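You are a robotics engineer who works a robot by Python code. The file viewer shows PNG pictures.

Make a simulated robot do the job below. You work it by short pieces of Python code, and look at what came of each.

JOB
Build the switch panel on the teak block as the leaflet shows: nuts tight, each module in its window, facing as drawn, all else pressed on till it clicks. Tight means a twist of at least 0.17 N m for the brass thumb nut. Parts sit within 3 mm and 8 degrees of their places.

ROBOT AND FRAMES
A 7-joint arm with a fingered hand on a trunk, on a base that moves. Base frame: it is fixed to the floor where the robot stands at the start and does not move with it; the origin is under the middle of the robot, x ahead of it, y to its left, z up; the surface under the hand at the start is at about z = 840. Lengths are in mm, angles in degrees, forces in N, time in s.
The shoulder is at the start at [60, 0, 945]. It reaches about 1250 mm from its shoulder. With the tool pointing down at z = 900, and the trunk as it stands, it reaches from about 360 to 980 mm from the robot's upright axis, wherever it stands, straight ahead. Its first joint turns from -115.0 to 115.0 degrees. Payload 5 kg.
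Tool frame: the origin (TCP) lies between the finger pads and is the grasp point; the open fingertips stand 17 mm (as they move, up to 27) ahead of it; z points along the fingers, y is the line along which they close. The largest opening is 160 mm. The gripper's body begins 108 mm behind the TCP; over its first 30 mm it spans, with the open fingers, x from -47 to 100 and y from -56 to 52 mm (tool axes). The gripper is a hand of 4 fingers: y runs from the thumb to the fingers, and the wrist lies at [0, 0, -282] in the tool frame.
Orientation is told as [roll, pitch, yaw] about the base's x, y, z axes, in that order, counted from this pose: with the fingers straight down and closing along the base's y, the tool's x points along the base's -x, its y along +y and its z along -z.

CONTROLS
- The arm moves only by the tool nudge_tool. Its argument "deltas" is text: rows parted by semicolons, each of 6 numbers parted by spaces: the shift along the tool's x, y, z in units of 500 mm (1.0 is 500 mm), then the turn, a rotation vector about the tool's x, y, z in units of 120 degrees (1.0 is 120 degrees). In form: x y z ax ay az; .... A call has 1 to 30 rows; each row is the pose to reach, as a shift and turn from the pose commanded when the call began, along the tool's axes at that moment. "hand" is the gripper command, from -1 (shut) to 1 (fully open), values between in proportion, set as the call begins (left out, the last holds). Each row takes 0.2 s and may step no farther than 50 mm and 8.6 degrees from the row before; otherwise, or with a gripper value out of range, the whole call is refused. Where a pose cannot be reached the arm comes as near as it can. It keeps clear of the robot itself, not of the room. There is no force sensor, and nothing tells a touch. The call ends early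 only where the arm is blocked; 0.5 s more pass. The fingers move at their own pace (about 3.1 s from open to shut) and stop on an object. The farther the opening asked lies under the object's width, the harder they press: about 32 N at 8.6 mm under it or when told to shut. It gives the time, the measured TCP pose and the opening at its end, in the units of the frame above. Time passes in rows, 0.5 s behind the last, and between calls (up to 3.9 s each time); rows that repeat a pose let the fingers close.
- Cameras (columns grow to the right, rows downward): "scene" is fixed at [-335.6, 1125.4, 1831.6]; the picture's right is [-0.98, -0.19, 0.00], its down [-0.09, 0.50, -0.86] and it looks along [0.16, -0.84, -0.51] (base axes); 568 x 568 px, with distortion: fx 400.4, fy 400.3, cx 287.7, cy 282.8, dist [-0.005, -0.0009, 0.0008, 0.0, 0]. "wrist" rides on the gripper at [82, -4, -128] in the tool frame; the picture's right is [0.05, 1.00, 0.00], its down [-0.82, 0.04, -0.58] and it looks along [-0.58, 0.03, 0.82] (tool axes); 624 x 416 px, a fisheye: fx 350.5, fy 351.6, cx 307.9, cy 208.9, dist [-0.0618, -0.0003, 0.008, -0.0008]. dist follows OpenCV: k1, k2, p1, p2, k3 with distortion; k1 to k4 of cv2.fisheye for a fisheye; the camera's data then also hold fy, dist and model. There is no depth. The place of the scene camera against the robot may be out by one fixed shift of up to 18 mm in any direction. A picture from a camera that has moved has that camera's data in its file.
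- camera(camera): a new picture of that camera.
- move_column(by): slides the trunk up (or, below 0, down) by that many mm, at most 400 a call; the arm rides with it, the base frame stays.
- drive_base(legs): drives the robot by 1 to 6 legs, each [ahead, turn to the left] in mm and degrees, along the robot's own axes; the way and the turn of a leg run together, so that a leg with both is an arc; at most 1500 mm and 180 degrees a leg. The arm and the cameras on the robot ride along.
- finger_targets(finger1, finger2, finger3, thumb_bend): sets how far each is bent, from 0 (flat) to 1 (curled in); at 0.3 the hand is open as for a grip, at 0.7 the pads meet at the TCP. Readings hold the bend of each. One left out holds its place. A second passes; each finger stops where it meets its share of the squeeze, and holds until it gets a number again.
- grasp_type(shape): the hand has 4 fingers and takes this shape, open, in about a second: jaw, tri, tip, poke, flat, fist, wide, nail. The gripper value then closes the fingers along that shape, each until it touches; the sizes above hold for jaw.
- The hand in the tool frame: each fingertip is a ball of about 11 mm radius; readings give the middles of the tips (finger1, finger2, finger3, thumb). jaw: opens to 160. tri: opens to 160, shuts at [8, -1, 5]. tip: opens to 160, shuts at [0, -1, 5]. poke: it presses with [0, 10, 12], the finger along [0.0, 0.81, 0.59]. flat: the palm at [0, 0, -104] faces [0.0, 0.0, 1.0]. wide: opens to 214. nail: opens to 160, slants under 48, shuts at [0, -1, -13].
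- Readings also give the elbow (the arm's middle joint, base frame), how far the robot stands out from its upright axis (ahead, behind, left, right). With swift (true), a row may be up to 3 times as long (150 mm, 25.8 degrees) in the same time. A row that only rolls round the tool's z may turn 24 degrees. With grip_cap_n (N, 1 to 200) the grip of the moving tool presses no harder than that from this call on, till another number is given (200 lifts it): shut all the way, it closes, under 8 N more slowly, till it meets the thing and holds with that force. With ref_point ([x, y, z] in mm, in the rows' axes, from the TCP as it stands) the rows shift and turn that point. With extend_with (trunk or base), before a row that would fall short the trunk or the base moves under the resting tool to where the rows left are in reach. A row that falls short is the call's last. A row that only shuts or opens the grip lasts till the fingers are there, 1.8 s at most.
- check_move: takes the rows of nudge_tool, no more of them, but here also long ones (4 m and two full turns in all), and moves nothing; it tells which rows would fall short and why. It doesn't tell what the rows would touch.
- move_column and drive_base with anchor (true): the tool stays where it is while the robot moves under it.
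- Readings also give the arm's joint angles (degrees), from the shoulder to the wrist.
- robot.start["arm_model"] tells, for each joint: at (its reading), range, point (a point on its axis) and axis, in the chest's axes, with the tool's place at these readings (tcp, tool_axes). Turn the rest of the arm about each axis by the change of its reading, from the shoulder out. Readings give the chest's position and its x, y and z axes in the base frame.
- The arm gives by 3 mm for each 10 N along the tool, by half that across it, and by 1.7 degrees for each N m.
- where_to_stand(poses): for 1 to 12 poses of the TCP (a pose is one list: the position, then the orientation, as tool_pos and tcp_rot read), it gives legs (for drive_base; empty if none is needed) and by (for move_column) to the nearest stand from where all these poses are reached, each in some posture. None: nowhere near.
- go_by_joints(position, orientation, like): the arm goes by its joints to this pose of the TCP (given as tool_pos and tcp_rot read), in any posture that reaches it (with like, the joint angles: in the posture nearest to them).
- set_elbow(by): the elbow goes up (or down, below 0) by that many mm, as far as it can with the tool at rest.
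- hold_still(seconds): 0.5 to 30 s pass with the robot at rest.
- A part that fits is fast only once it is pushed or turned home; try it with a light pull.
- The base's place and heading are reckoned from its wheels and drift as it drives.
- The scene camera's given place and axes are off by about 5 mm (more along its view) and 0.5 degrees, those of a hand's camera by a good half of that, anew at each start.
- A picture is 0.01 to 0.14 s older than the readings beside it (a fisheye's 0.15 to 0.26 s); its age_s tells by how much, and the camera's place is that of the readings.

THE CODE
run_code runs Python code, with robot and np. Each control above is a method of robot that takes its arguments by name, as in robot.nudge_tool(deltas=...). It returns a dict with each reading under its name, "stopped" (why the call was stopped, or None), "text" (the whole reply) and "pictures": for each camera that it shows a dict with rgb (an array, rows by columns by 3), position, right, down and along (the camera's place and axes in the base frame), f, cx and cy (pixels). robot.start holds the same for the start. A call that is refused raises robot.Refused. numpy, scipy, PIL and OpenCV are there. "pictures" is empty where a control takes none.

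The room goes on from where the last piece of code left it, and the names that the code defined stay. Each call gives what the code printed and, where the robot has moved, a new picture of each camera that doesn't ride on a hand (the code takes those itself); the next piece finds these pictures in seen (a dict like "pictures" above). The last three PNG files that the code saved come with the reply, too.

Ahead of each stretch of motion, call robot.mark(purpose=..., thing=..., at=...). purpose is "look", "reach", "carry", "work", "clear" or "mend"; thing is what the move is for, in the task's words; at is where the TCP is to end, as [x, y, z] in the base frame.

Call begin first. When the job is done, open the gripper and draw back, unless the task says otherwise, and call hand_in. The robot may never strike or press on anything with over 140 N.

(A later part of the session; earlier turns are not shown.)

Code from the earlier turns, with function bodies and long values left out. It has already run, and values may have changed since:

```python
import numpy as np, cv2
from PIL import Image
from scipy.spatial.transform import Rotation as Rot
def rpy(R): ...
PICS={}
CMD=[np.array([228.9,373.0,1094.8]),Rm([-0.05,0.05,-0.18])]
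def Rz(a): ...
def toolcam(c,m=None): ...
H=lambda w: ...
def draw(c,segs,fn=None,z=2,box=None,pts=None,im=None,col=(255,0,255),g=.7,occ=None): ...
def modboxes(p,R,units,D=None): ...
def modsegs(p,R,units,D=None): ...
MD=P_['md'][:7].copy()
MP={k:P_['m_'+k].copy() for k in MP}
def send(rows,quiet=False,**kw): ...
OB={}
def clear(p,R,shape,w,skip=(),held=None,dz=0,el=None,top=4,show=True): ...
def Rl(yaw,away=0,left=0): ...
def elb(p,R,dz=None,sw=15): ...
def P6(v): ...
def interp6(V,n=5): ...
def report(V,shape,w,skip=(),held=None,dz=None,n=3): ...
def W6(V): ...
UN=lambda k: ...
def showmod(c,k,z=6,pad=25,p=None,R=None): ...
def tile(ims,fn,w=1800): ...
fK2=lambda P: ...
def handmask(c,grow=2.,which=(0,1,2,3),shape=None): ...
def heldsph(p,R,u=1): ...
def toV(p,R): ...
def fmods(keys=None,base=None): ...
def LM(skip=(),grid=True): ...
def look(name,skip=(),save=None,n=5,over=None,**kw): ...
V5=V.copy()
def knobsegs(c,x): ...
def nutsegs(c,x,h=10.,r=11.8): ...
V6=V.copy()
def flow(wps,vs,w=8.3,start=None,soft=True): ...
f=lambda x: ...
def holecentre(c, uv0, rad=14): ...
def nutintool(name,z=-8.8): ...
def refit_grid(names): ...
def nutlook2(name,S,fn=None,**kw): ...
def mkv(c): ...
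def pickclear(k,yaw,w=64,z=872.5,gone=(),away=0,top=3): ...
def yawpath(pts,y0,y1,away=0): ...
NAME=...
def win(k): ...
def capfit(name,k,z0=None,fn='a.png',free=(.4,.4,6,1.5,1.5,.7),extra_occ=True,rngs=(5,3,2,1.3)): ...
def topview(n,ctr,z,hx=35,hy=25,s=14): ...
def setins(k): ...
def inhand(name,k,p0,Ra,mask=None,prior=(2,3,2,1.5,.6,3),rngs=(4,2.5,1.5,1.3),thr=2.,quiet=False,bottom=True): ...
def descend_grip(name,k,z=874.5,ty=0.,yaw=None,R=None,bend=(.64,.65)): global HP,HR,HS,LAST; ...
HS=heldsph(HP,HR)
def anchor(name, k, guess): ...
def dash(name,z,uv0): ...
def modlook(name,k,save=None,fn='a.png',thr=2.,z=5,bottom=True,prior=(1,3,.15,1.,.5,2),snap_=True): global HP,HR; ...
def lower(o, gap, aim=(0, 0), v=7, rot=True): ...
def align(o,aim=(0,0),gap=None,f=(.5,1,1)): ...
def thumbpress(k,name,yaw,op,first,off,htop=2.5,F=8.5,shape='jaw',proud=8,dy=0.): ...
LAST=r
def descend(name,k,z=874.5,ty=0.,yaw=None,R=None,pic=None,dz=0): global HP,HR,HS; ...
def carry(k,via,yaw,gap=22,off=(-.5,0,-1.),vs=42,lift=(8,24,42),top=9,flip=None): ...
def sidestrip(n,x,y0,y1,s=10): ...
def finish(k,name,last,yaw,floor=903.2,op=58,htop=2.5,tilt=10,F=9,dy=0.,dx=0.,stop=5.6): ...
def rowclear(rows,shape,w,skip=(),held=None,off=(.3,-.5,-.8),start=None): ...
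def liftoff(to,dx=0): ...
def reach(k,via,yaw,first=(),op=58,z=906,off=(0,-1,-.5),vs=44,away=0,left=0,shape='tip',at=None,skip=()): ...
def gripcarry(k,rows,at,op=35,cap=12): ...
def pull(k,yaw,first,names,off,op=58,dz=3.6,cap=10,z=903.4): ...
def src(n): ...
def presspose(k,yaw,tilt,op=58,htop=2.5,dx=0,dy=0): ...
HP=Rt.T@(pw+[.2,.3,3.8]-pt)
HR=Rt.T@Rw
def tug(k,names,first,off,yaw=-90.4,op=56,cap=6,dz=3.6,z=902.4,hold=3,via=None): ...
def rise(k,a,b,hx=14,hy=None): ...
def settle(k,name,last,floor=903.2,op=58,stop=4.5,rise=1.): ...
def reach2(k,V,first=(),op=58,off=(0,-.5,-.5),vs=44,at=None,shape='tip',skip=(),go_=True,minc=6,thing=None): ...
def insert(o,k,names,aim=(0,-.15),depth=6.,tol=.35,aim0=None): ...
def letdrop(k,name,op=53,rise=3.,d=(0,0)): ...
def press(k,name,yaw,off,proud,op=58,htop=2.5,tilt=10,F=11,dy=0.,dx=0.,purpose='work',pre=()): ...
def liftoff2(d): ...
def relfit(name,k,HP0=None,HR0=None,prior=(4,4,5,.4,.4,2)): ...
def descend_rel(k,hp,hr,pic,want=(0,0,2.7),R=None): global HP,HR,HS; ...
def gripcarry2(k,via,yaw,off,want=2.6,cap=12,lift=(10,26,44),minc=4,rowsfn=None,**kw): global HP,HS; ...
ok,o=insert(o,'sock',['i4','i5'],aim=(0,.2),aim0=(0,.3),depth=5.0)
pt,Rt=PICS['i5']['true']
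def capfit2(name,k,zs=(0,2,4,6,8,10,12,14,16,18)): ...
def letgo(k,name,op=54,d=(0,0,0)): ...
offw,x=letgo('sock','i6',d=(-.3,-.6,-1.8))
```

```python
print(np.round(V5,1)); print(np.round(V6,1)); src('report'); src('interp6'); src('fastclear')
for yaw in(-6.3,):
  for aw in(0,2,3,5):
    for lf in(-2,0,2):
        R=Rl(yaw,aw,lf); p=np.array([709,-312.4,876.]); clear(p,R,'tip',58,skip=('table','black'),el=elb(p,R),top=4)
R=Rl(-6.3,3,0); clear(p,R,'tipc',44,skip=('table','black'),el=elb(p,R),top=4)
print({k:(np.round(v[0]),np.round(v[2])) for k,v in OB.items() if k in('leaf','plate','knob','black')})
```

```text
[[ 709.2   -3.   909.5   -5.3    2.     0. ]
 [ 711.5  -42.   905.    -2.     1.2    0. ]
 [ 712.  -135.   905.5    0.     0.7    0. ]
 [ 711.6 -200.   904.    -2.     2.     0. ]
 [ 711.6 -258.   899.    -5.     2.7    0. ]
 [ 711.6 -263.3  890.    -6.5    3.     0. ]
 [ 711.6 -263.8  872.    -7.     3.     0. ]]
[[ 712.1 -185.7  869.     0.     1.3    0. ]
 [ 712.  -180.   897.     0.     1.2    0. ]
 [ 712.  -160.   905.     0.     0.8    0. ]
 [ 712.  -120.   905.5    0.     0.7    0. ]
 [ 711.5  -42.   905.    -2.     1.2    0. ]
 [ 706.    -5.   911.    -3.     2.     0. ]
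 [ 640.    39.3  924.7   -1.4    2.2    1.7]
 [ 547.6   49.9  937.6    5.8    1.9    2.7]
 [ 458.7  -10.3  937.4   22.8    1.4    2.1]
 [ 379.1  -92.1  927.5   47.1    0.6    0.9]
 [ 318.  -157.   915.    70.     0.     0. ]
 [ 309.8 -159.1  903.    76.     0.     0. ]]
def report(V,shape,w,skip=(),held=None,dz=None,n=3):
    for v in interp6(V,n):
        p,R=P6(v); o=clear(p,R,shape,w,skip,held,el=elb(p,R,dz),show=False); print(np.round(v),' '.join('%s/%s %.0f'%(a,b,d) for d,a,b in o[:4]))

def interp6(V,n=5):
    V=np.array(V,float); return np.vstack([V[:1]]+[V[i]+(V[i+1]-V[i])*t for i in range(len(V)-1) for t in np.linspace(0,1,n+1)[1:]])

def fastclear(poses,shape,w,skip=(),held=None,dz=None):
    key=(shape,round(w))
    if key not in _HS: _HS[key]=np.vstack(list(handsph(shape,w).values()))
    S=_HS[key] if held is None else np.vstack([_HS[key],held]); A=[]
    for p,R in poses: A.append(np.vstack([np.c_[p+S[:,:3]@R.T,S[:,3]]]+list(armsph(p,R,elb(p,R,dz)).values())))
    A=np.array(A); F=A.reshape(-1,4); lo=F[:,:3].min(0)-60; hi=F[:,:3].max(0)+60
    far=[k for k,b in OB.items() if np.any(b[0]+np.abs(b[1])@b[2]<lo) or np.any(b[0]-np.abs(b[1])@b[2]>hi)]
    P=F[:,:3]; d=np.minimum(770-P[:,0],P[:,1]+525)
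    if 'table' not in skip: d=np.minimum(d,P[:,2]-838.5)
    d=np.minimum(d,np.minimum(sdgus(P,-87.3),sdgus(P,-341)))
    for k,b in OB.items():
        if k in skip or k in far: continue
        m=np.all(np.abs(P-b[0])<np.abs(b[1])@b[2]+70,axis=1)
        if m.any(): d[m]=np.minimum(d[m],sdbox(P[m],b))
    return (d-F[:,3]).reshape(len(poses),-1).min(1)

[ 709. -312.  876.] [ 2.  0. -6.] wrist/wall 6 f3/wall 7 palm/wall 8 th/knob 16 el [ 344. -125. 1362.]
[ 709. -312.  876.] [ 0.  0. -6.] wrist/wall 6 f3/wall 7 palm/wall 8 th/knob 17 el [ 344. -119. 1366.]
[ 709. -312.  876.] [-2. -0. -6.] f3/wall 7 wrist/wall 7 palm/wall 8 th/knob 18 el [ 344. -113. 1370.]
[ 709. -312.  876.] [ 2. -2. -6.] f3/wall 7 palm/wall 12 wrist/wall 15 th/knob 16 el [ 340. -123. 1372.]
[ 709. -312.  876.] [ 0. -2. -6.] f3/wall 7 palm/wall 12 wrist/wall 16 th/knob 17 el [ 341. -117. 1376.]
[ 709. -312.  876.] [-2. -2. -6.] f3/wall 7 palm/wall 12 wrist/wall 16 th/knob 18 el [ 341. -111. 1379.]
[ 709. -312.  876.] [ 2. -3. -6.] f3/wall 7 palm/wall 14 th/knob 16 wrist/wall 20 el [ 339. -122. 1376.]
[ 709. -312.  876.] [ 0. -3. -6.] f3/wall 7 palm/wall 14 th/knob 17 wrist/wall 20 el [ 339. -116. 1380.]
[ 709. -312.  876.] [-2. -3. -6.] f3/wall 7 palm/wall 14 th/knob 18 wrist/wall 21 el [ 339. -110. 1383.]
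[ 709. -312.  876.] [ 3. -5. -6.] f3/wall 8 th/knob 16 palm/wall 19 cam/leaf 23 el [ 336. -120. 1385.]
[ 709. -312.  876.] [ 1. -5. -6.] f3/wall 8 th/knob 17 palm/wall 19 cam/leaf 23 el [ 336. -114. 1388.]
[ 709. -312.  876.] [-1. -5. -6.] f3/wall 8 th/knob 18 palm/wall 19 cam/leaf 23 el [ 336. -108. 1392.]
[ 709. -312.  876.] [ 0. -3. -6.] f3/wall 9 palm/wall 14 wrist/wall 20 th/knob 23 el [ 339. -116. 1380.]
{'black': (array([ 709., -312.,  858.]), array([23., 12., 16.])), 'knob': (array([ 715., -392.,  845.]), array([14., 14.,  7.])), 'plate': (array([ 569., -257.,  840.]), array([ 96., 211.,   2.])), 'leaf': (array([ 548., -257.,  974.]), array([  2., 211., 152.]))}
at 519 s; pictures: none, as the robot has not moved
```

```python
VB=[(400,70,950,-68,0,0),(500,66,948,-42,0,0),(600,58,938,-19,1,0),(680,32,922,-6,2,0),(709.2,-3,909.5,-4,2,0),(711.5,-42,905,-2,1.2,0),(712,-135,905.5,0,.7,0),(711.6,-200,904,-1,2,0),(710,-270,904,-2.5,2.5,0),(709,-312.4,902,-3.5,2.7,0)]
report(VB,'tip',58,skip=('table',),n=2)
for n in('p1','p2','p3','p4','p5','p6','k9','k10','k11','k12','k13'): cc=PICS[n]; print(n,cc.get('shape'),np.round(cc['cmd'][0],1),np.round(cc['true'][0]-cc['cmd'][0],1) if 'true' in cc else None,np.round(rpy(cc['cmd'][1]),1),cc['gripper_width'])
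```

```text
[400.  70. 950. -68.   0.   0.] th/i_wh3 32 th/i_wh4 33 f2/lamp 39 th/i_org 45
[450.  68. 949. -55.   0.   0.] f2/lamp 32 th/i_wh3 44 th/i_wh4 44 th/i_org 50
[500.  66. 948. -42.   0.   0.] f2/lamp 44 th/fuse 64 th/lamp 67 f2/yel 73
[550.  62. 943. -30.   0.   0.] th/yel 48 th/leaf 51 palm/leaf 56 f2/yel 68
[600.  58. 938. -19.   1.   0.] th/leaf 28 palm/leaf 42 th/yel 43 th/redB 54
[640.  45. 930. -12.   2.   0.] th/redB 35 palm/leaf 39 th/leaf 45 f2/redB 47
[680.  32. 922.  -6.   2.   0.] th/redB 35 palm/leaf 36 f3/wall 37 palm/wall 41
[695.  14. 916.  -5.   2.   0.] f3/wall 24 palm/wall 27 palm/leaf 34 wrist/wall 38
[709.  -3. 910.  -4.   2.   0.] f3/wall 12 palm/wall 13 wrist/wall 23 cam/leaf 33
[710. -22. 907.  -3.   2.   0.] palm/wall 12 f3/wall 13 cam/leaf 15 wrist/wall 20
[712. -42. 905.  -2.   1.   0.] cam/leaf 9 palm/wall 10 f3/wall 13 wrist/wall 16
[712. -88. 905.  -1.   1.   0.] palm/wall 10 cam/leaf 10 wrist/wall 13 f3/wall 15
[ 712. -135.  906.    0.    1.    0.] cam/gus1 6 palm/wall 10 wrist/wall 10 cam/leaf 12
[ 712. -168.  905.   -0.    1.    0.] palm/wall 11 cam/leaf 12 wrist/wall 13 f3/wall 16
[ 712. -200.  904.   -1.    2.    0.] cam/leaf 12 palm/wall 12 wrist/wall 15 f3/wall 16
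[ 711. -235.  904.   -2.    2.    0.] cam/leaf 12 palm/wall 13 th/black 15 f3/wall 15
[ 710. -270.  904.   -2.    2.    0.] th/black 12 cam/leaf 12 palm/wall 14 f3/wall 14
[ 710. -291.  903.   -3.    3.    0.] th/black 11 cam/leaf 12 f3/wall 14 palm/wall 15
[ 709. -312.  902.   -4.    3.    0.] cam/leaf 13 f3/wall 13 f2/black 15 palm/wall 15
p1 nail [ 307.4 -160.3  917. ] [ 2.3 -1.4 -1.1] [ 0.  -1.2 80. ] 7.0
p2 nail [ 307.4 -160.3  917. ] [ 2.2 -1.9 -1.3] [ 0.  -1.2 80. ] 7.0
p3 nail [ 391.  -229.5  852. ] [ 2.9 -0.8 -2.5] [ 0.  0. 99.] 33.5
p4 nail [ 306.9 -157.5  910.9] [ 3.  -1.5 -0.8] [ 0.  0. 88.] 17.5
p5 nail [ 306.4 -158.3  896.1] [ 2.3 -0.6 -0.9] [ 0.  0. 88.] 17.5
p6 nail [ 307.3 -158.4  886.9] [ 2.5 -0.7  0.5] [ 0.  0. 88.] 18.4
k9 jaw [ 709.9 -261.6  872. ] [ 1.2 -3.4 -0.6] [ 0.4 -3.  -7. ] 65.4
k10 None [ 709.9 -261.6  872. ] None [ 0.4 -3.  -7. ] 38.7
k11 jaw [ 710.1 -180.8  897. ] [ 2.4 -3.4 -1.8] [-0.  -1.3  1. ] 65.4
k12 nail [ 710.2 -182.1  851.8] [ 2.3 -2.5 -2.1] [ 0.  -1.2 -0. ] 35.0
k13 nail [ 709.9 -183.3  869.8] [ 2.2 -2.4 -0.8] [ 0.  -1.2 -0. ] 16.1
at 519 s; pictures: none, as the robot has not moved
```

```python
first=liftoff2([1,.3]); OFF=np.array([1.5,-1.5,-.3])
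r=reach2('black',VB[:5],first,off=OFF,vs=[44,44,44,40,24])
c=look('u1',save='a.png'); print(r['elbow'] if 'elbow' in r else [k for k in r if 'elb' in k], elb(*CMD))
```

```text
rows 15 least clearance 11.7 ('f3', 'wall') at [709.  -3. 910.]
t 522.6 pos [706.3, -3.3, 910.4] rot [0.5, -1.8, -4.0] err [-1.4 -1.8  0.6] [0.4 0.2 0. ] w 58.3 stop None
frames off [2.9 1.1 2.2 0.2 1.3]
vis-cmd [-0.64 -1.45  0.1 ] [ 0.3   0.15 -0.2 ] sd [0.17 0.12 0.3 ] score 193/233 0.15
true [707.06  -2.95 909.9 ] [ 0.42 -1.82 -4.21]
[317.1, -41.5, 1453.9] [ 316.82   66.8  1445.47]
at 523 s; pictures: scene, a.png
```

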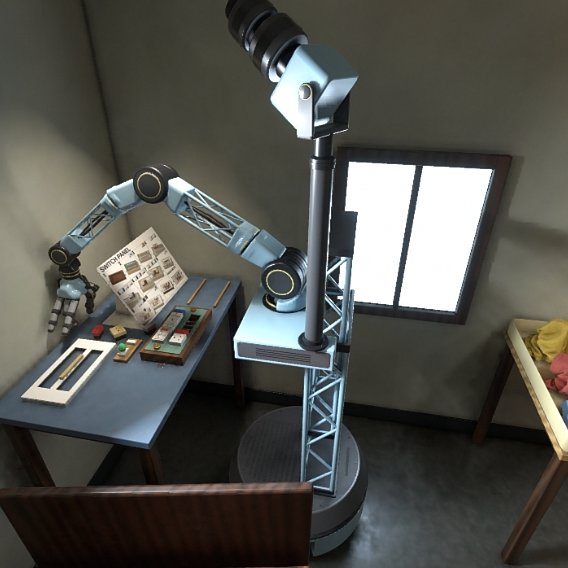

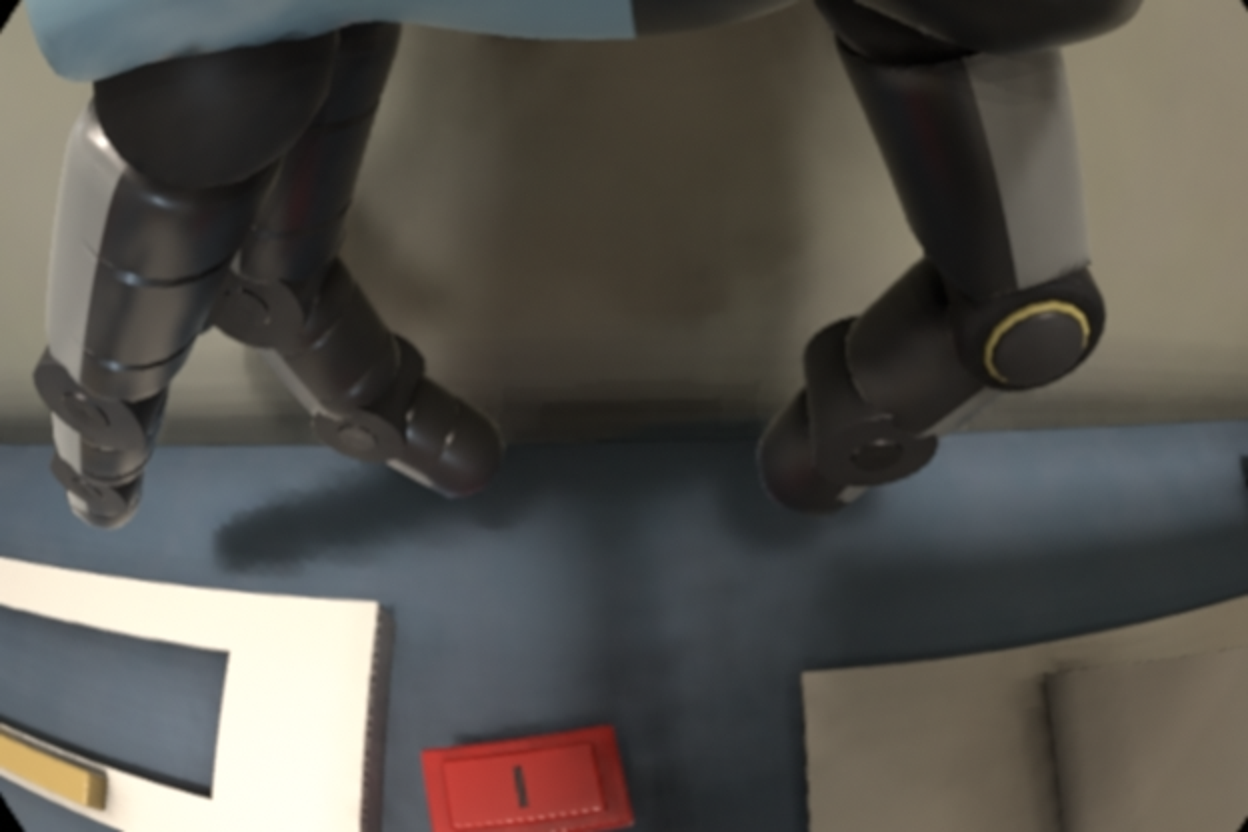

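```python
for n in('k3','k4','k5','k6','k7','k8','k9','k11','f1','f2','u1'):
    cc=PICS[n]; print(n,np.round(cc['cmd'][0],1),'vis',np.round(cc['true'][0]-cc['cmd'][0],1) if 'true' in cc else None,'read',np.round(np.array(cc['tool_pos'])-cc['cmd'][0],1),np.round(rpy(cc['cmd'][1]),1),cc['joint angles'])
for sw in(15,-5,-20):
    for v in((712,-135,905.5,0,.7,0),(709,-312.4,876,-4,3,0)):
        p,R=P6(v); o=clear(p,R,'tip',58,skip=('table','black'),el=elb(p,R,sw=sw),show=False); print(sw,np.round(elb(p,R,sw=sw)),[(round(d),a,b) for d,a,b in o if a not in('f1','f2','f3','th','cam','palm')][:4])
```

```text
k3 [702.8  -0.5 908.9] vis [ 1.2 -2.4 -0. ] read [-0.8 -0.9 -1.8] [  0.5  -2.9 -10. ] [11.0, 54.3, 18.3, 78.3, -20.0, 47.6, -67.2]
k4 [ 711.4 -109.4  872. ] vis [ 2.  -2.8 -0.4] read [ 0.9 -1.7 -2. ] [ 0.4 -3.  -7. ] [18.4, 58.8, 18.7, 74.4, -21.2, 47.2, -77.5]
k5 [ 711.4 -109.4  872. ] vis None read [ 1.  -1.5 -2. ] [ 0.4 -3.  -7. ] [18.4, 58.8, 18.7, 74.4, -21.2, 47.2, -77.5]
k6 [448.2 -41.5 884. ] vis [ 1.  -1.1 -0.8] read [ 0.   0.5 -0.3] [  0.4  -3.  -12. ] [15.8, 36.7, 14.0, 121.3, -23.6, 21.4, -61.1]
k7 [449.2 -39.5 904.4] vis [ 0.5 -1.6 -1.2] read [-0.9  0.4 -0.2] [  0.4  -3.  -12. ] [16.8, 34.7, 15.5, 121.3, -22.7, 23.5, -61.7]
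k8 [706.9  -1.9 909.2] vis [ 2.4 -0.8  0.3] read [ 0.8 -1.   0.5] [ 0.1 -1.8 -5.2] [11.7, 55.4, 19.8, 76.3, -21.1, 49.9, -71.6]
k9 [ 709.9 -261.6  872. ] vis [ 1.2 -3.4 -0.6] read [ 0.  -0.5 -1.2] [ 0.4 -3.  -7. ] [28.2, 62.4, 19.7, 66.7, -20.9, 51.3, -89.4]
k11 [ 710.1 -180.8  897. ] vis [ 2.4 -3.4 -1.8] read [ 1.5 -1.2 -1.6] [-0.  -1.3  1. ] [23.8, 59.3, 20.8, 70.1, -22.0, 53.0, -90.6]
f1 [700.9  18.3 906.5] vis [ 0.9 -1.5  0.5] read [-1.9 -0.6  1. ] [-0. -2.  0.] [6.7, 54.1, 13.5, 77.8, -14.6, 47.9, -79.2]
f2 [700.6  19.  874.5] vis [ 1.3 -1.5  2.2] read [-0.8 -1.3  0. ] [-0.1 -1.5  2.7] [6.7, 56.8, 13.7, 77.0, -15.7, 46.6, -81.2]
u1 [707.7  -1.5 909.8] vis [-0.6 -1.5  0.1] read [-1.4 -1.8  0.6] [ 0.1 -2.  -4. ] [6.7, 54.3, 11.0, 76.3, -11.5, 48.6, -78.9]
15 [ 332.   -9. 1426.] [(10, 'wrist', 'wall'), (40, 'fore', 'gus1'), (61, 'fore', 'wall'), (67, 'wrist', 'leaf')]
15 [ 339. -116. 1380.] [(20, 'wrist', 'wall'), (35, 'wrist', 'leaf'), (41, 'fore', 'leaf'), (73, 'fore', 'wall')]
-5 [ 319.  -92. 1434.] [(17, 'wrist', 'wall'), (34, 'fore', 'gus1'), (63, 'fore', 'wall'), (72, 'wrist', 'leaf')]
-5 [ 313. -184. 1386.] [(24, 'wrist', 'wall'), (39, 'wrist', 'leaf'), (40, 'fore', 'leaf'), (76, 'fore', 'wall')]
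-20 [ 309. -154. 1420.] [(19, 'wrist', 'wall'), (34, 'fore', 'gus1'), (64, 'fore', 'wall'), (71, 'fore', 'leaf')]
-20 [ 293. -235. 1374.] [(28, 'wrist', 'wall'), (38, 'fore', 'leaf'), (42, 'wrist', 'leaf'), (70, 'fore', 'gus2')]
at 523 s; pictures: none, as the robot has not moved
```

```python
OFF=np.array([.3,-2.3,-.6])
robot.mark(purpose='reach',thing=NAME['black'],at=[709,-312,875])
rows=flow(W6(VB[5:]),[16,20,22,22,16]); rowclear(rows,'tip',58,skip=('table',),off=OFF)
r=send(rows,hand=H(58)); c=look('u2',skip=('black',),save='a.png')
hp,hr,_=relfit('u2','black'); hp,hr,_=relfit('u2','black',hp,hr)
draw(toolcam(PICS['u2']),modsegs(hp,hr,1),'b.png',z=6,box=(480,380,780,640),occ=modboxes(hp,hr,1),g=.5)
```

```text
rows 18 least clearance 5.9 ('cam', 'gus1') at [ 712. -135.  905.]
t 526.7 pos [708.4, -310.9, 901.8] rot [0.2, -2.6, -3.6] err [-0.3 -0.8 -0.8] [ 0.   0.1 -0.1] w 58.3 stop None
frames off [4.9 1.3 0.3 0.6 2.9]
vis-cmd [ 0.9  -0.59 -0.12] [ 0.01  0.04 -0.07] sd [0.6  1.   0.82] score 61/84 0.31
true [ 709.6  -310.69  902.48] [ 0.17 -2.66 -3.57]
in hand black [ 3.22  0.04 26.74] moved [ 1.36  1.92 -2.02 -0.06  0.29  0.6 ] sd [0.22 0.08 0.38 0.28 0.33 0.35] score 55/72
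in hand black [ 3.1   0.05 26.82] moved [-0.12  0.01  0.08 -0.04  0.19  0.15] sd [0.22 0.08 0.38 0.27 0.34 0.36] score 56/72
at 527 s; pictures: scene, a.png, b.png
```

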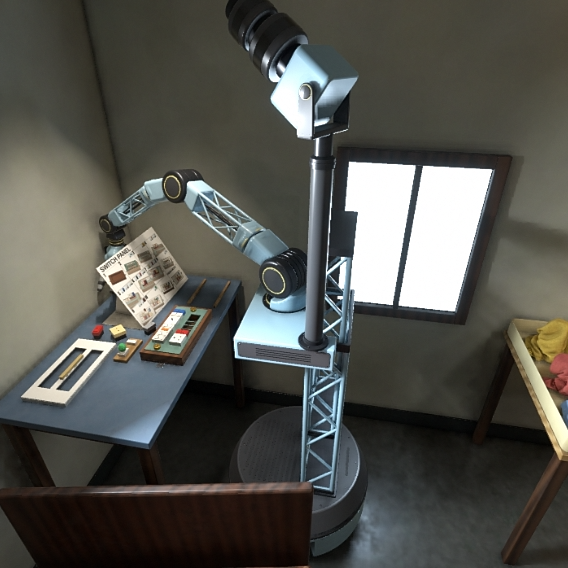

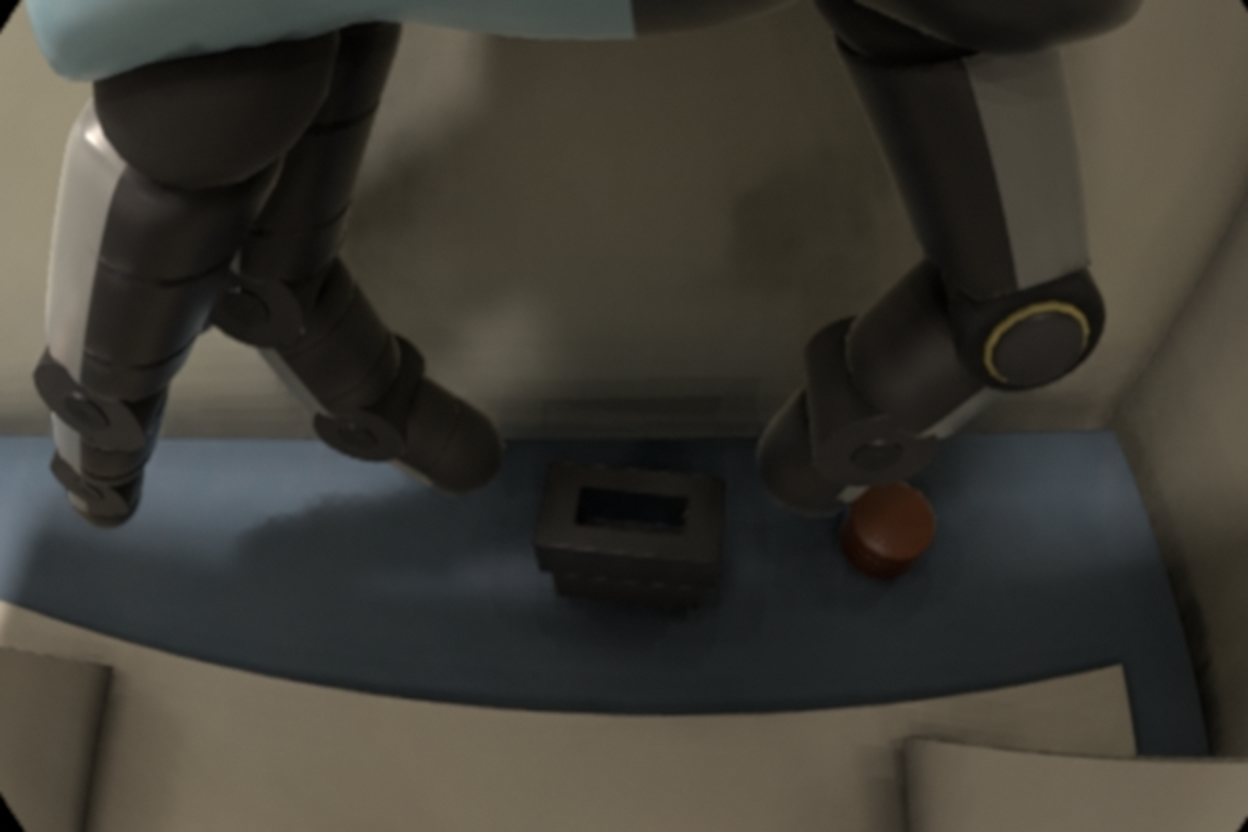

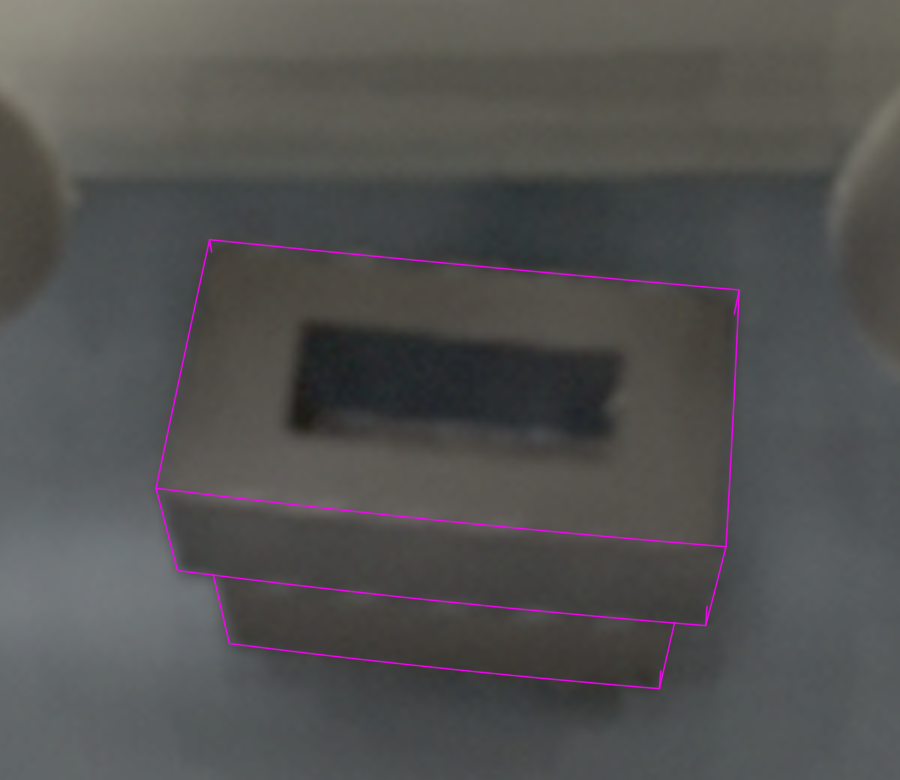

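```python
print(np.degrees(np.arctan2((CMD[1]@hr)[1,0],(CMD[1]@hr)[0,0])))
r=descend_rel('black',hp,hr,'u3',want=(0,.5,2.6),R=Rl(-4.6,2.7,0))
draw(toolcam(PICS['u3']),modsegs(HP,HR,1),'b.png',z=6,box=(480,330,780,600),occ=modboxes(HP,HR,1),g=.5)
VO=[(709,-310,900,-3,2.6,0),(711,-270,904,-1.5,2.3,0),(711.6,-200,904,-1,2,0),(712,-135,905.5,0,.7,0),(711.5,-42,905,-2,1.2,0),(709,-3,911,-3,2,0),(690,28,926,-6,2,0),(600,58,940,-19,2,0),(490,50,950,-42,2,0),(385,20,953,-64,1,0),(305,-12,951,-86,0,0)]
report(VO,'tipc',44,skip=('table','black'),held=HS,n=2)
```

```text
83.04358478123666
t 527.8 pos [705.8, -310.8, 878.1] rot [0.1, -2.9, -4.6] err [-0.9 -0.4 -0.2] [-0.1 -0.2 -0. ] w 58.3 stop None
frames off [4.6 3.1 0.7 1.3 0.3]
in hand black [0.68 1.32 4.53] moved [-0.    0.02 -0.02  0.04  0.34 -0.04] sd [0.18 0.07 0.28 0.24 0.35 0.29] score 61/79
[ 709. -310.  900.   -3.    3.    0.] cam/leaf 14 f3/wall 14 palm/wall 15 wrist/wall 19
[ 710. -290.  902.   -2.    2.    0.] cam/leaf 13 palm/wall 14 f3/wall 15 wrist/wall 17
[ 711. -270.  904.   -2.    2.    0.] cam/leaf 13 palm/wall 13 f3/wall 15 wrist/wall 16
[ 711. -235.  904.   -1.    2.    0.] cam/leaf 13 palm/wall 13 f3/wall 15 wrist/wall 15
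[ 712. -200.  904.   -1.    2.    0.] cam/leaf 12 palm/wall 12 f3/wall 15 wrist/wall 15
[ 712. -168.  905.   -0.    1.    0.] palm/wall 11 cam/leaf 12 wrist/wall 13 f3/wall 16
[ 712. -135.  906.    0.    1.    0.] cam/gus1 6 palm/wall 10 wrist/wall 10 cam/leaf 12
[712. -88. 905.  -1.   1.   0.] palm/wall 10 cam/leaf 10 wrist/wall 13 f3/wall 15
[712. -42. 905.  -2.   1.   0.] cam/leaf 9 palm/wall 10 f3/wall 14 wrist/wall 16
[710. -22. 908.  -2.   2.   0.] palm/wall 12 f3/wall 14 cam/leaf 14 wrist/wall 20
[709.  -3. 911.  -3.   2.   0.] palm/wall 14 f3/wall 14 wrist/wall 24 cam/leaf 32
[700.  12. 918.  -4.   2.   0.] f3/wall 21 palm/wall 22 wrist/wall 34 held/redB 34
[690.  28. 926.  -6.   2.   0.] f3/wall 28 held/redB 29 palm/wall 31 palm/leaf 37
[645.  43. 933. -12.   2.   0.] held/redB 17 palm/leaf 37 th/redB 38 held/cover 39
[600.  58. 940. -19.   2.   0.] th/leaf 31 held/redB 31 held/yel 33 palm/leaf 42
[545.  54. 945. -30.   2.   0.] held/yel 29 th/leaf 50 th/yel 50 held/cover 50
[490.  50. 950. -42.   2.   0.] held/lamp 34 held/fuse 44 f2/lamp 45 f1/lamp 52
[438.  35. 952. -53.   2.   0.] held/block 35 f1/lamp 37 held/i_wh4 40 held/i_wh3 42
[385.  20. 953. -64.   1.   0.] held/i_org 13 held/i_wh4 14 held/i_wh3 20 held/i_wh1 21
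[345.   4. 952. -75.   0.   0.] held/i_org 12 held/i_wh1 13 held/i_wh4 13 held/i_redA 21
[305. -12. 951. -86.   0.   0.] held/i_redA 12 held/i_wh1 15 held/i_org 15 held/i_dim 23
at 528 s; pictures: scene, b.png
```

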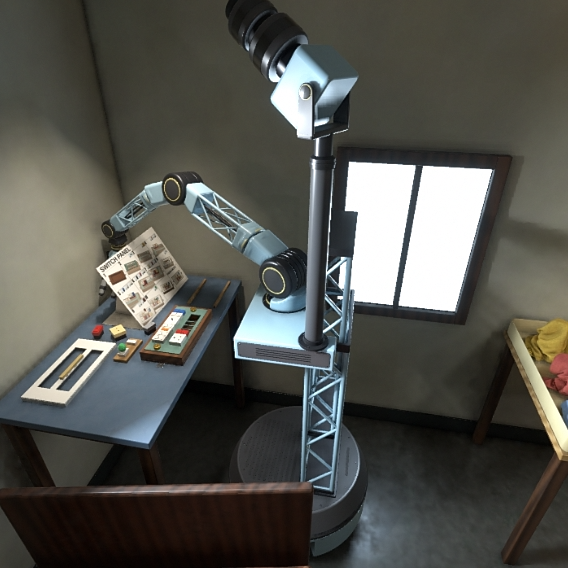

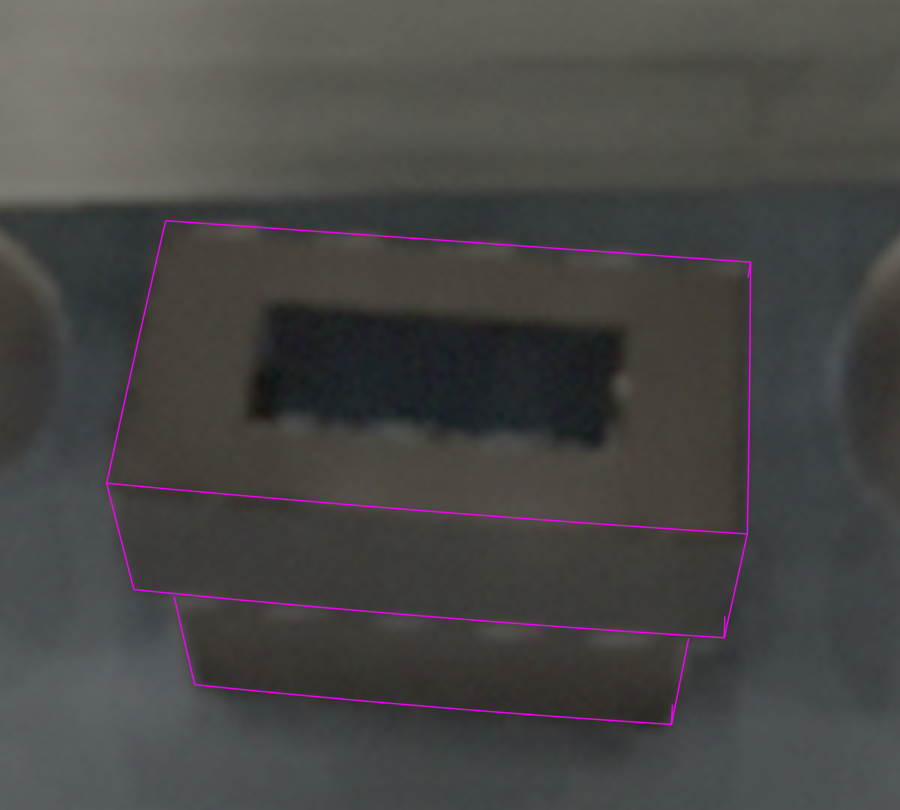

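```python
k='black'; pw,Rw=win(k); p,R=CMD[0].copy(),CMD[1].copy(); g=p+R@[.5,.5,1.7]
HP=np.array([-.3,1.3,2.4]); y_=np.degrees(np.arctan2(HR[1,0],HR[0,0])); print(y_)
ax=HR[:,0]; HR=Rot.from_rotvec([0,0,np.arctan2(ax[0],ax[1]) if ax[1]>0 else np.arctan2(-ax[0],-ax[1])]).as_matrix()@HR; print(np.round(HR,3)); HS=heldsph(HP,HR,1)
robot.mark(purpose='carry',thing=NAME[k],at=[287,-20,912])
OFF=np.array([.3,-1.2,-.8])
rows=[(g,R)]*4+[(g+[0,0,1.5],R),(g+[0,0,9],R)]; rows+=flow(W6(VO[:6]),[13,20,21,20,20,22],start=rows[-1]); print(len(rows))
rowclear(rows[6:],'tipc',44,skip=('table',k),held=HS,off=OFF,start=rows[5])
r=send(rows,hand=H(35),grip_cap_n=12); print(r['fingertips']); MP.pop(k); OB.pop(k)
assert 38<r['gripper_width']<46
R2=Rw@HR.T
if abs((rpy(R2)[2]+90+180)%360-180)>90: R2=Rz(180)@R2
tgt=pw+[0,0,MD[5]+22]-R2@HP-np.array([-1,-.9,.1]); print(tgt,rpy(R2))
rows=flow(W6(VO[6:])+[(tgt+[0,0,8],R2),(tgt,R2)],[30,42,42,42,42,30,9],w=8.4); cl=rowclear(rows,'tipc',44,skip=('table',),held=HS); assert cl>3.5
r=send(rows); print(r['fingertips'])
o=modlook('u4',k,save='b.png',prior=(1,1.5,1,2.,.6,3),fn='a.png')
```

```text
92.1958617209369
[[ 0.    1.   -0.06]
 [ 1.    0.    0.01]
 [ 0.01 -0.06 -1.  ]]
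25
rows 19 least clearance 5.8 ('cam', 'gus1') at [ 712. -138.  905.]
t 533.1 pos [707.9, -1.2, 911.6] rot [0.1, -1.8, -3.0] err [-0.8  0.6 -0.2] [0.  0.2 0. ] w 42.3 stop None
[[30.1, 93.8, 4.8], [0.2, 30.4, 5.8], [-29.3, 100.7, 1.4], [1.0, -33.5, 3.9]]
[287.33 -18.31 941.09] [  0.32  -3.63 -90.35]
rows 15 least clearance 5.7 ('held', 'i_redA') at [288. -19. 940.]
t 536.4 pos [284.9, -19.0, 939.3] rot [0.1, -3.5, -90.2] err [-2.4 -0.7 -1.8] [0.1 0.2 0.1] w 42.2 stop None
[[30.1, 93.8, 4.8], [0.2, 30.4, 5.8], [-29.3, 100.7, 1.4], [1.0, -33.5, 3.9]]
frames off [0.6 1.6 3.2 9.5 4.  0.6]
in hand black [-0.25  0.83  2.59] moved [ 0.05 -0.47  0.19  0.73  0.11  1.81] sd [0.17 0.07 0.22 0.27 0.35 0.27] score 88/114
vis-cmd [-1.43 -0.53 -1.72] [ 0.26  0.11 -0.04] sd [0.06 0.07 0.11] score 692/920 0.30
top-win [-0.9   0.43 39.36] bottom-win xy [-1.34  0.67] bottom over grid 20.0 angles [ 0.39  0.73 -1.89]
at 536 s; pictures: scene, b.png, a.png
```

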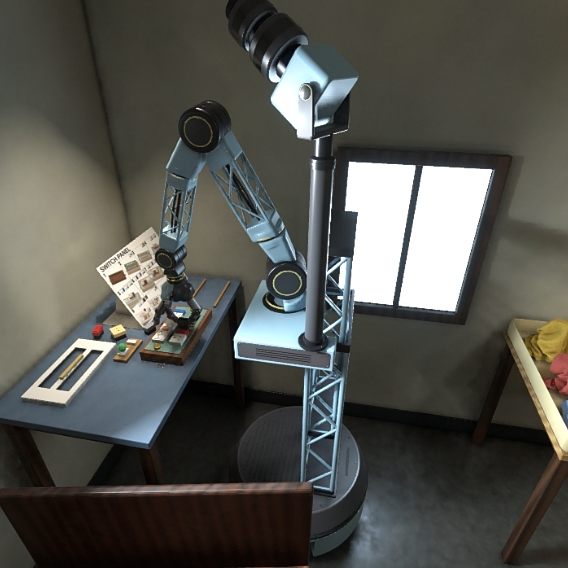

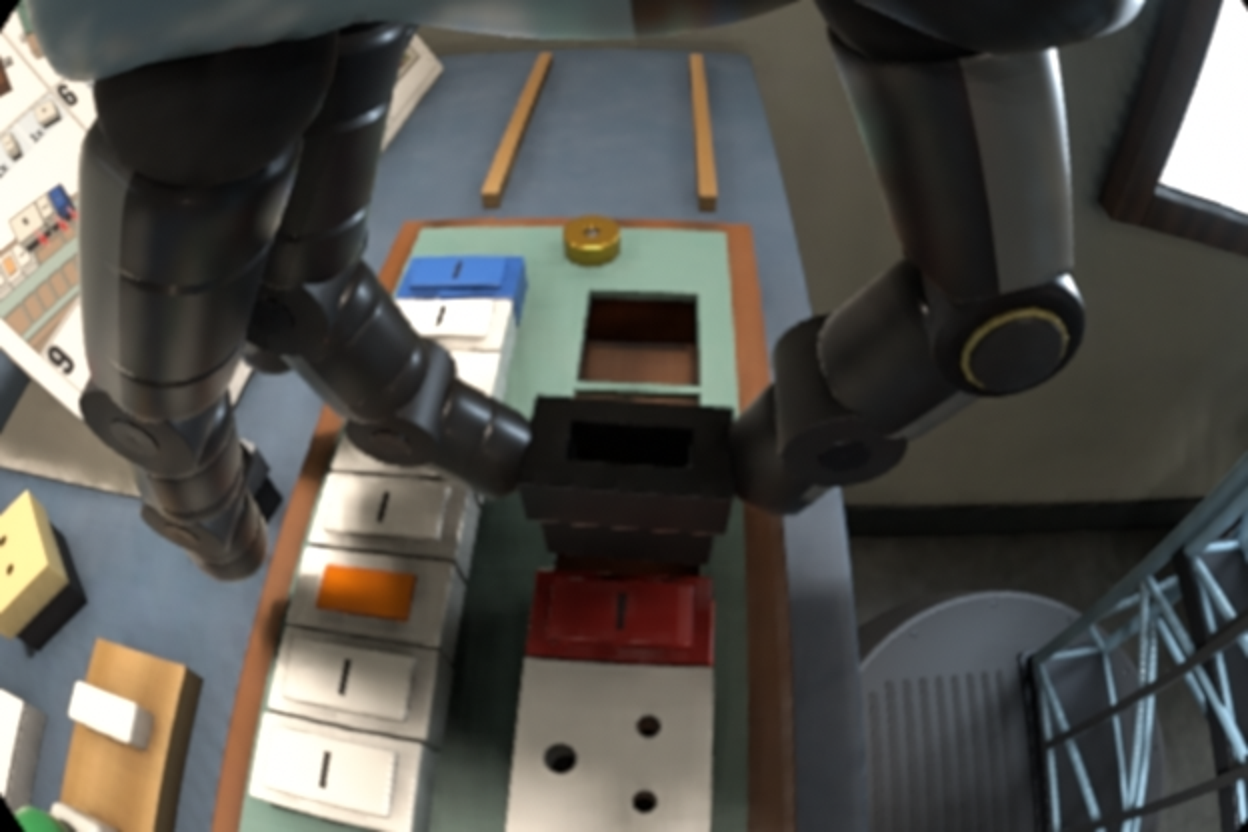

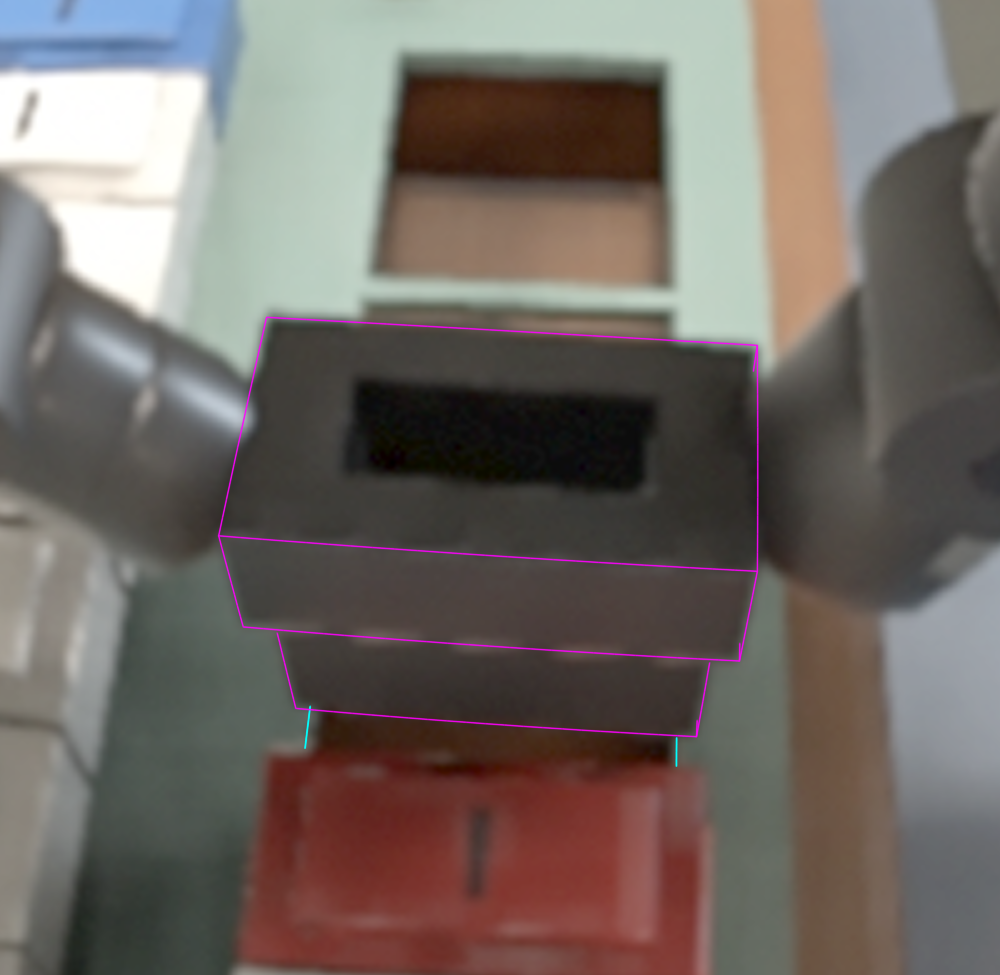

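```python
ok,o=insert(o,'black',['u5','u6'],aim=(0,-.2),aim0=(0,-.2),depth=4.8)
pt,Rt=PICS['u6']['true']; clear(pt,Rt,'tipc',44,skip=('table',),el=elb(pt,Rt),top=4); print(LAST['fingertips'])
```

```text
t 537.7 pos [287.8, -19.1, 923.2] rot [0.6, -3.9, -88.8] err [-0.5 -0.  -0.7] [-0.1  0.2 -0.3] w 42.2 stop None
frames off [3.  6.3 3.3 2.8 2.1 2.1]
in hand black [-0.5   0.8   2.55] moved [-0.25 -0.03 -0.04 -0.31 -0.01  0.08] sd [0.11 0.07 0.13 0.38 0.3  0.28] score 61/74
vis-cmd [-1.12 -1.4  -1.22] [-0.02  0.16 -0.29] sd [0.05 0.06 0.09] score 693/939 0.30
top-win [ 0.42 -1.45 22.75] bottom-win xy [ 0.44 -1.51] bottom over grid 3.4 angles [-0.1  -0.05 -0.32]
t 539.0 pos [288.5, -18.3, 916.3] rot [1.1, -3.8, -88.3] err [ 0.6 -0.5  0.6] [ 0.  -0.3 -0. ] w 42.2 stop None
frames off [1.  3.3 0.5 1.1 0.6 0.6]
in hand black [-0.63  0.8   2.36] moved [-0.13 -0.   -0.18 -0.18 -0.06 -0.06] sd [0.18 0.08 0.26 0.56 0.49 0.34] score 57/73
vis-cmd [-1.45 -0.63  0.74] [ 0.08 -0.32 -0.02] sd [0.05 0.06 0.09] score 668/923 0.32
top-win [-0.35  0.52 16.74] bottom-win xy [0.08 0.49] bottom over grid -2.6 angles [-0.05 -0.7   0.28]
entered True hand went down 6.2 of 8.2 slip [-0.13 -0.   -0.18]
[286. -18. 916.] [  1.  -4. -88.] f1/i_org 0 f1/i_wh4 1 f2/i_redA 5 f2/i_wh1 6 el [ 128.  113. 1620.]
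[[30.1, 93.8, 4.8], [0.2, 30.4, 5.8], [-29.3, 100.7, 1.4], [1.0, -33.5, 3.9]]
at 539 s; pictures: scene, a.png, b.png
```

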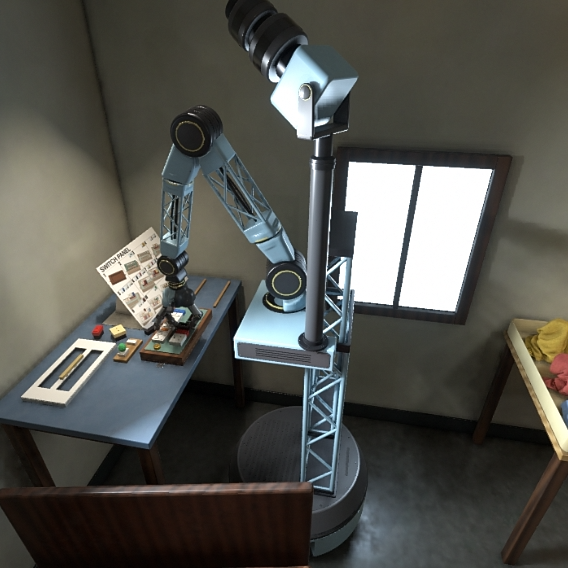

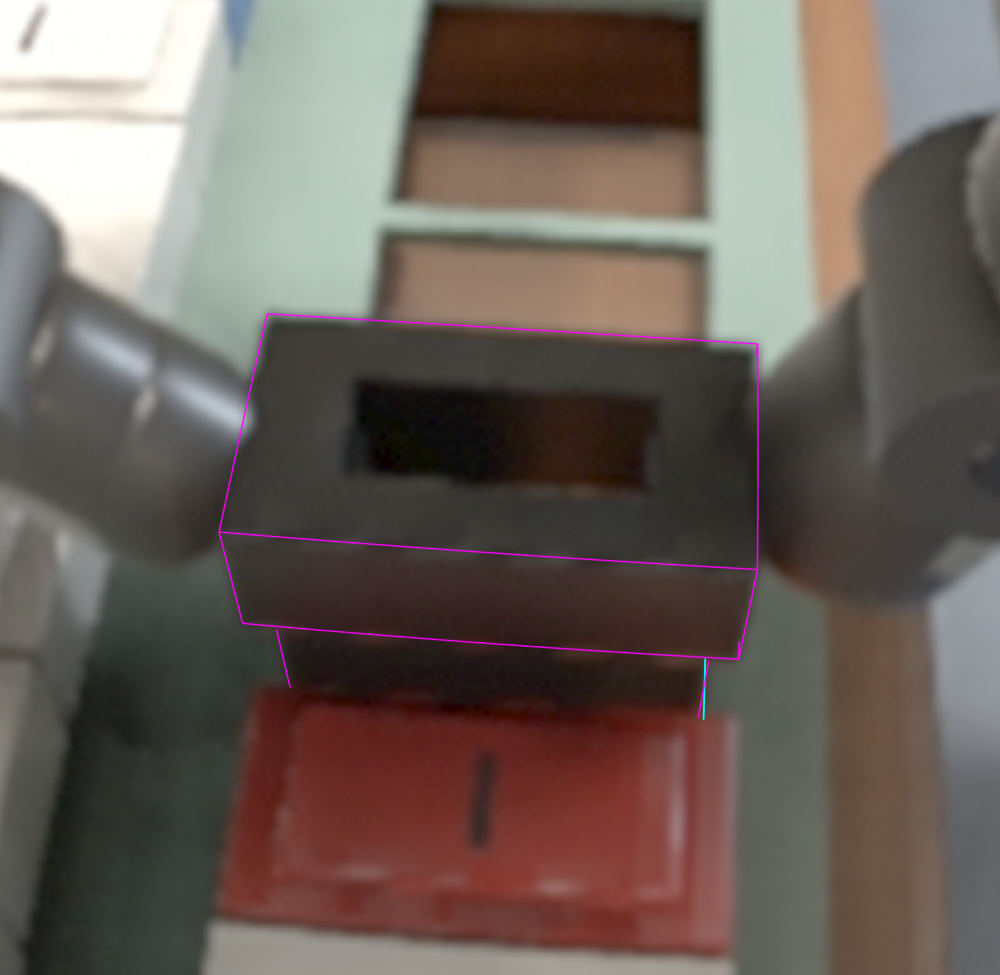

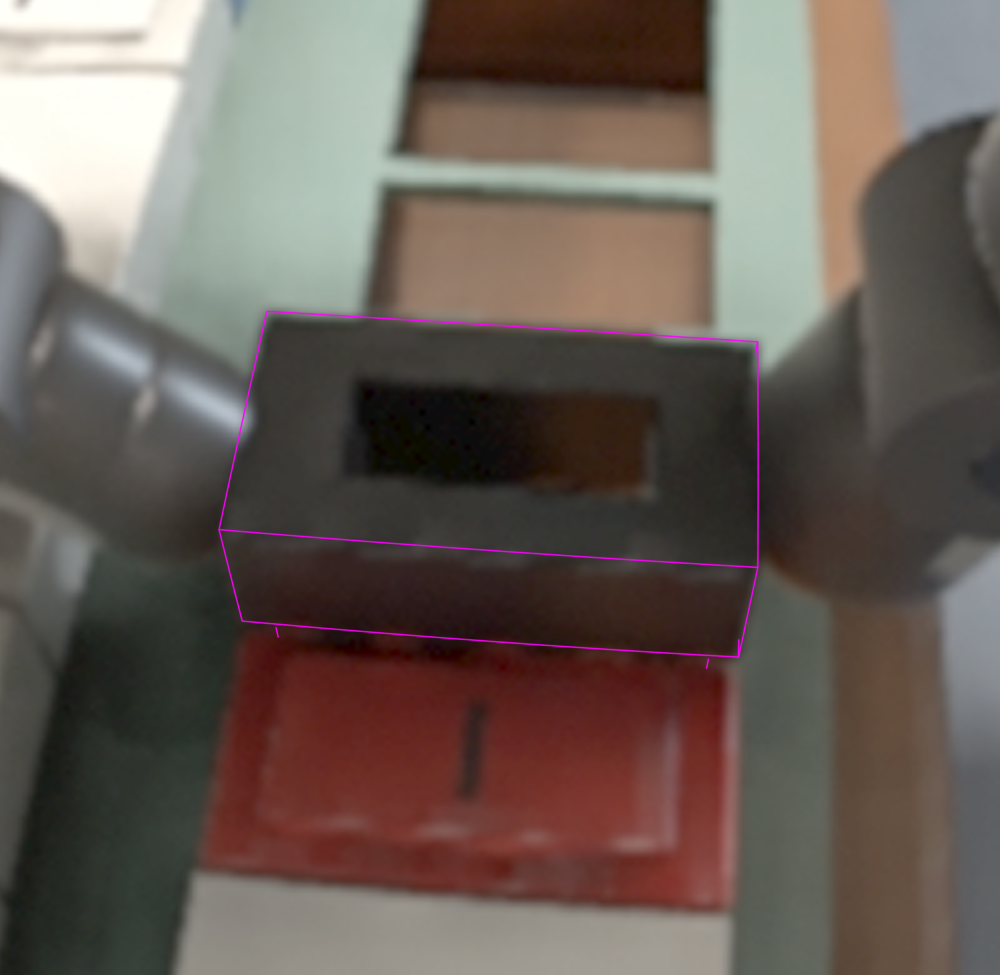

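```python
offw,x=letgo('black','u7',d=(.1,-.8,-1.8)); print(offw)
```

```text
t 539.6 pos [287.8, -18.5, 914.7] rot [1.2, -3.8, -88.3] err [-0.2  0.1  0.8] [ 0.  -0.4 -0. ] w 42.2 stop None
t 541.2 pos [287.6, -19.8, 914.0] rot [0.9, -3.8, -88.2] err [-0.4 -1.2  0.1] [ 0.  -0.1  0.1] w 52.3 stop None
vis-cmd [-1.28 -0.5  -0.28] [ 0.14 -0.41 -0.05] sd [0.04 0.06 0.09] score 693/950 0.33
true [286.7  -19.05 913.66] [  1.24  -3.7  -88.33]
black cap vs seat [ 0.03  0.36 13.51 -2.92 -0.64  0.12] sd [0.08 0.23 0.32] score 78/96
[[30.1, 93.8, 4.8], [0.2, 36.4, 5.7], [-29.3, 100.7, 1.4], [0.1, -38.9, 3.6]]
[-1.28 -0.5  -0.28]
at 541 s; pictures: scene, b.png
```

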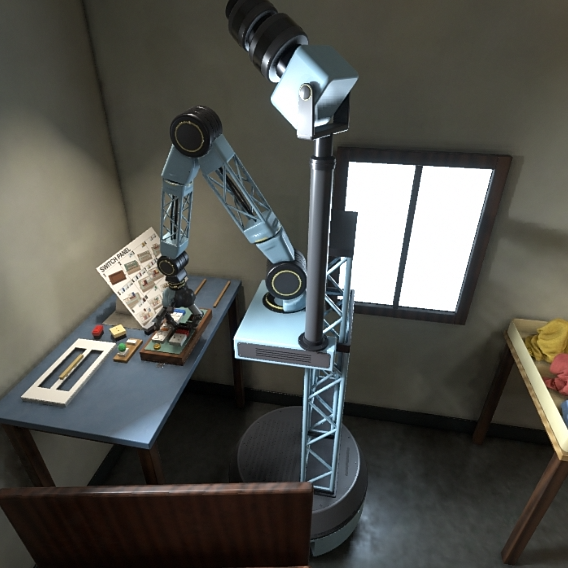

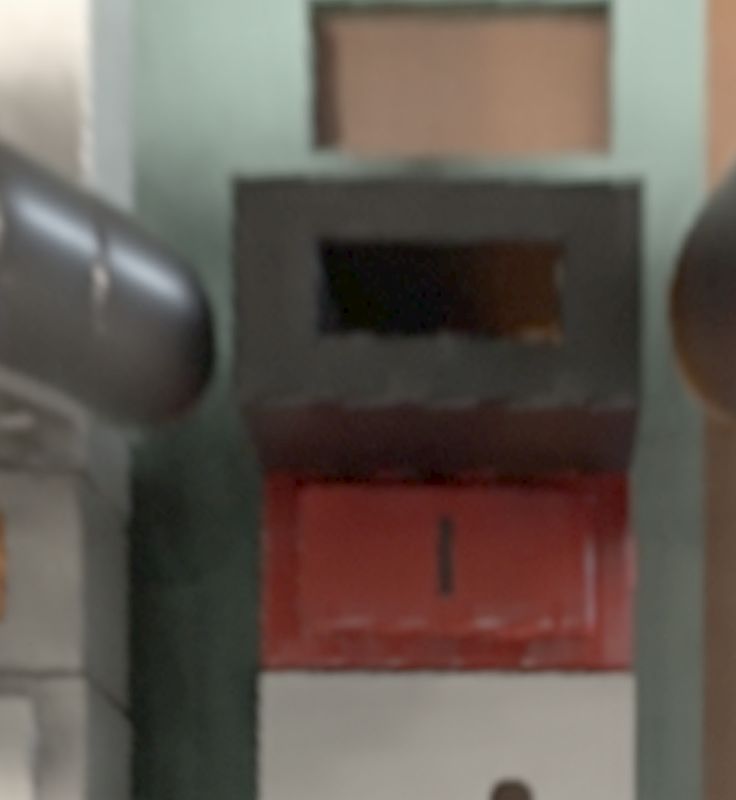

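```python
q,Rp=press('black','u8',-90,np.array([-1.3,-.4,-.5]),14.,op=54,tilt=10,htop=-1,F=11.5,dy=-.3)
```

```text
[326. -20. 920.] [ 10.   0. -90.] th/i_redA 3 f2/i_wh1 8 f2/i_org 12 el [ 129.  102. 1623.]
t 544.4 pos [325.4, -22.0, 922.6] rot [8.4, 0.0, -90.0] err [-1.7 -2.4 10.3] [-0.   1.6 -0. ] w 53.4 stop None
frames off [ 5.   2.3 11.5  0.1  6.2]
vis-cmd [-3.45 -1.52  9.72] [0.05 1.62 0.04] sd [0.04 0.06 0.07] score 923/1240 0.30
true [323.69 -21.09 922.06] [  8.38   0.05 -89.96]
force ~34 N thumb-seat [-0.75 -0.83  0.66]
black cap vs seat [ 0.34 -0.41  0.69  1.4  -0.17 -0.09] sd [0.09 0.24 0.46] score 56/63
at 544 s; pictures: scene, c.png
```

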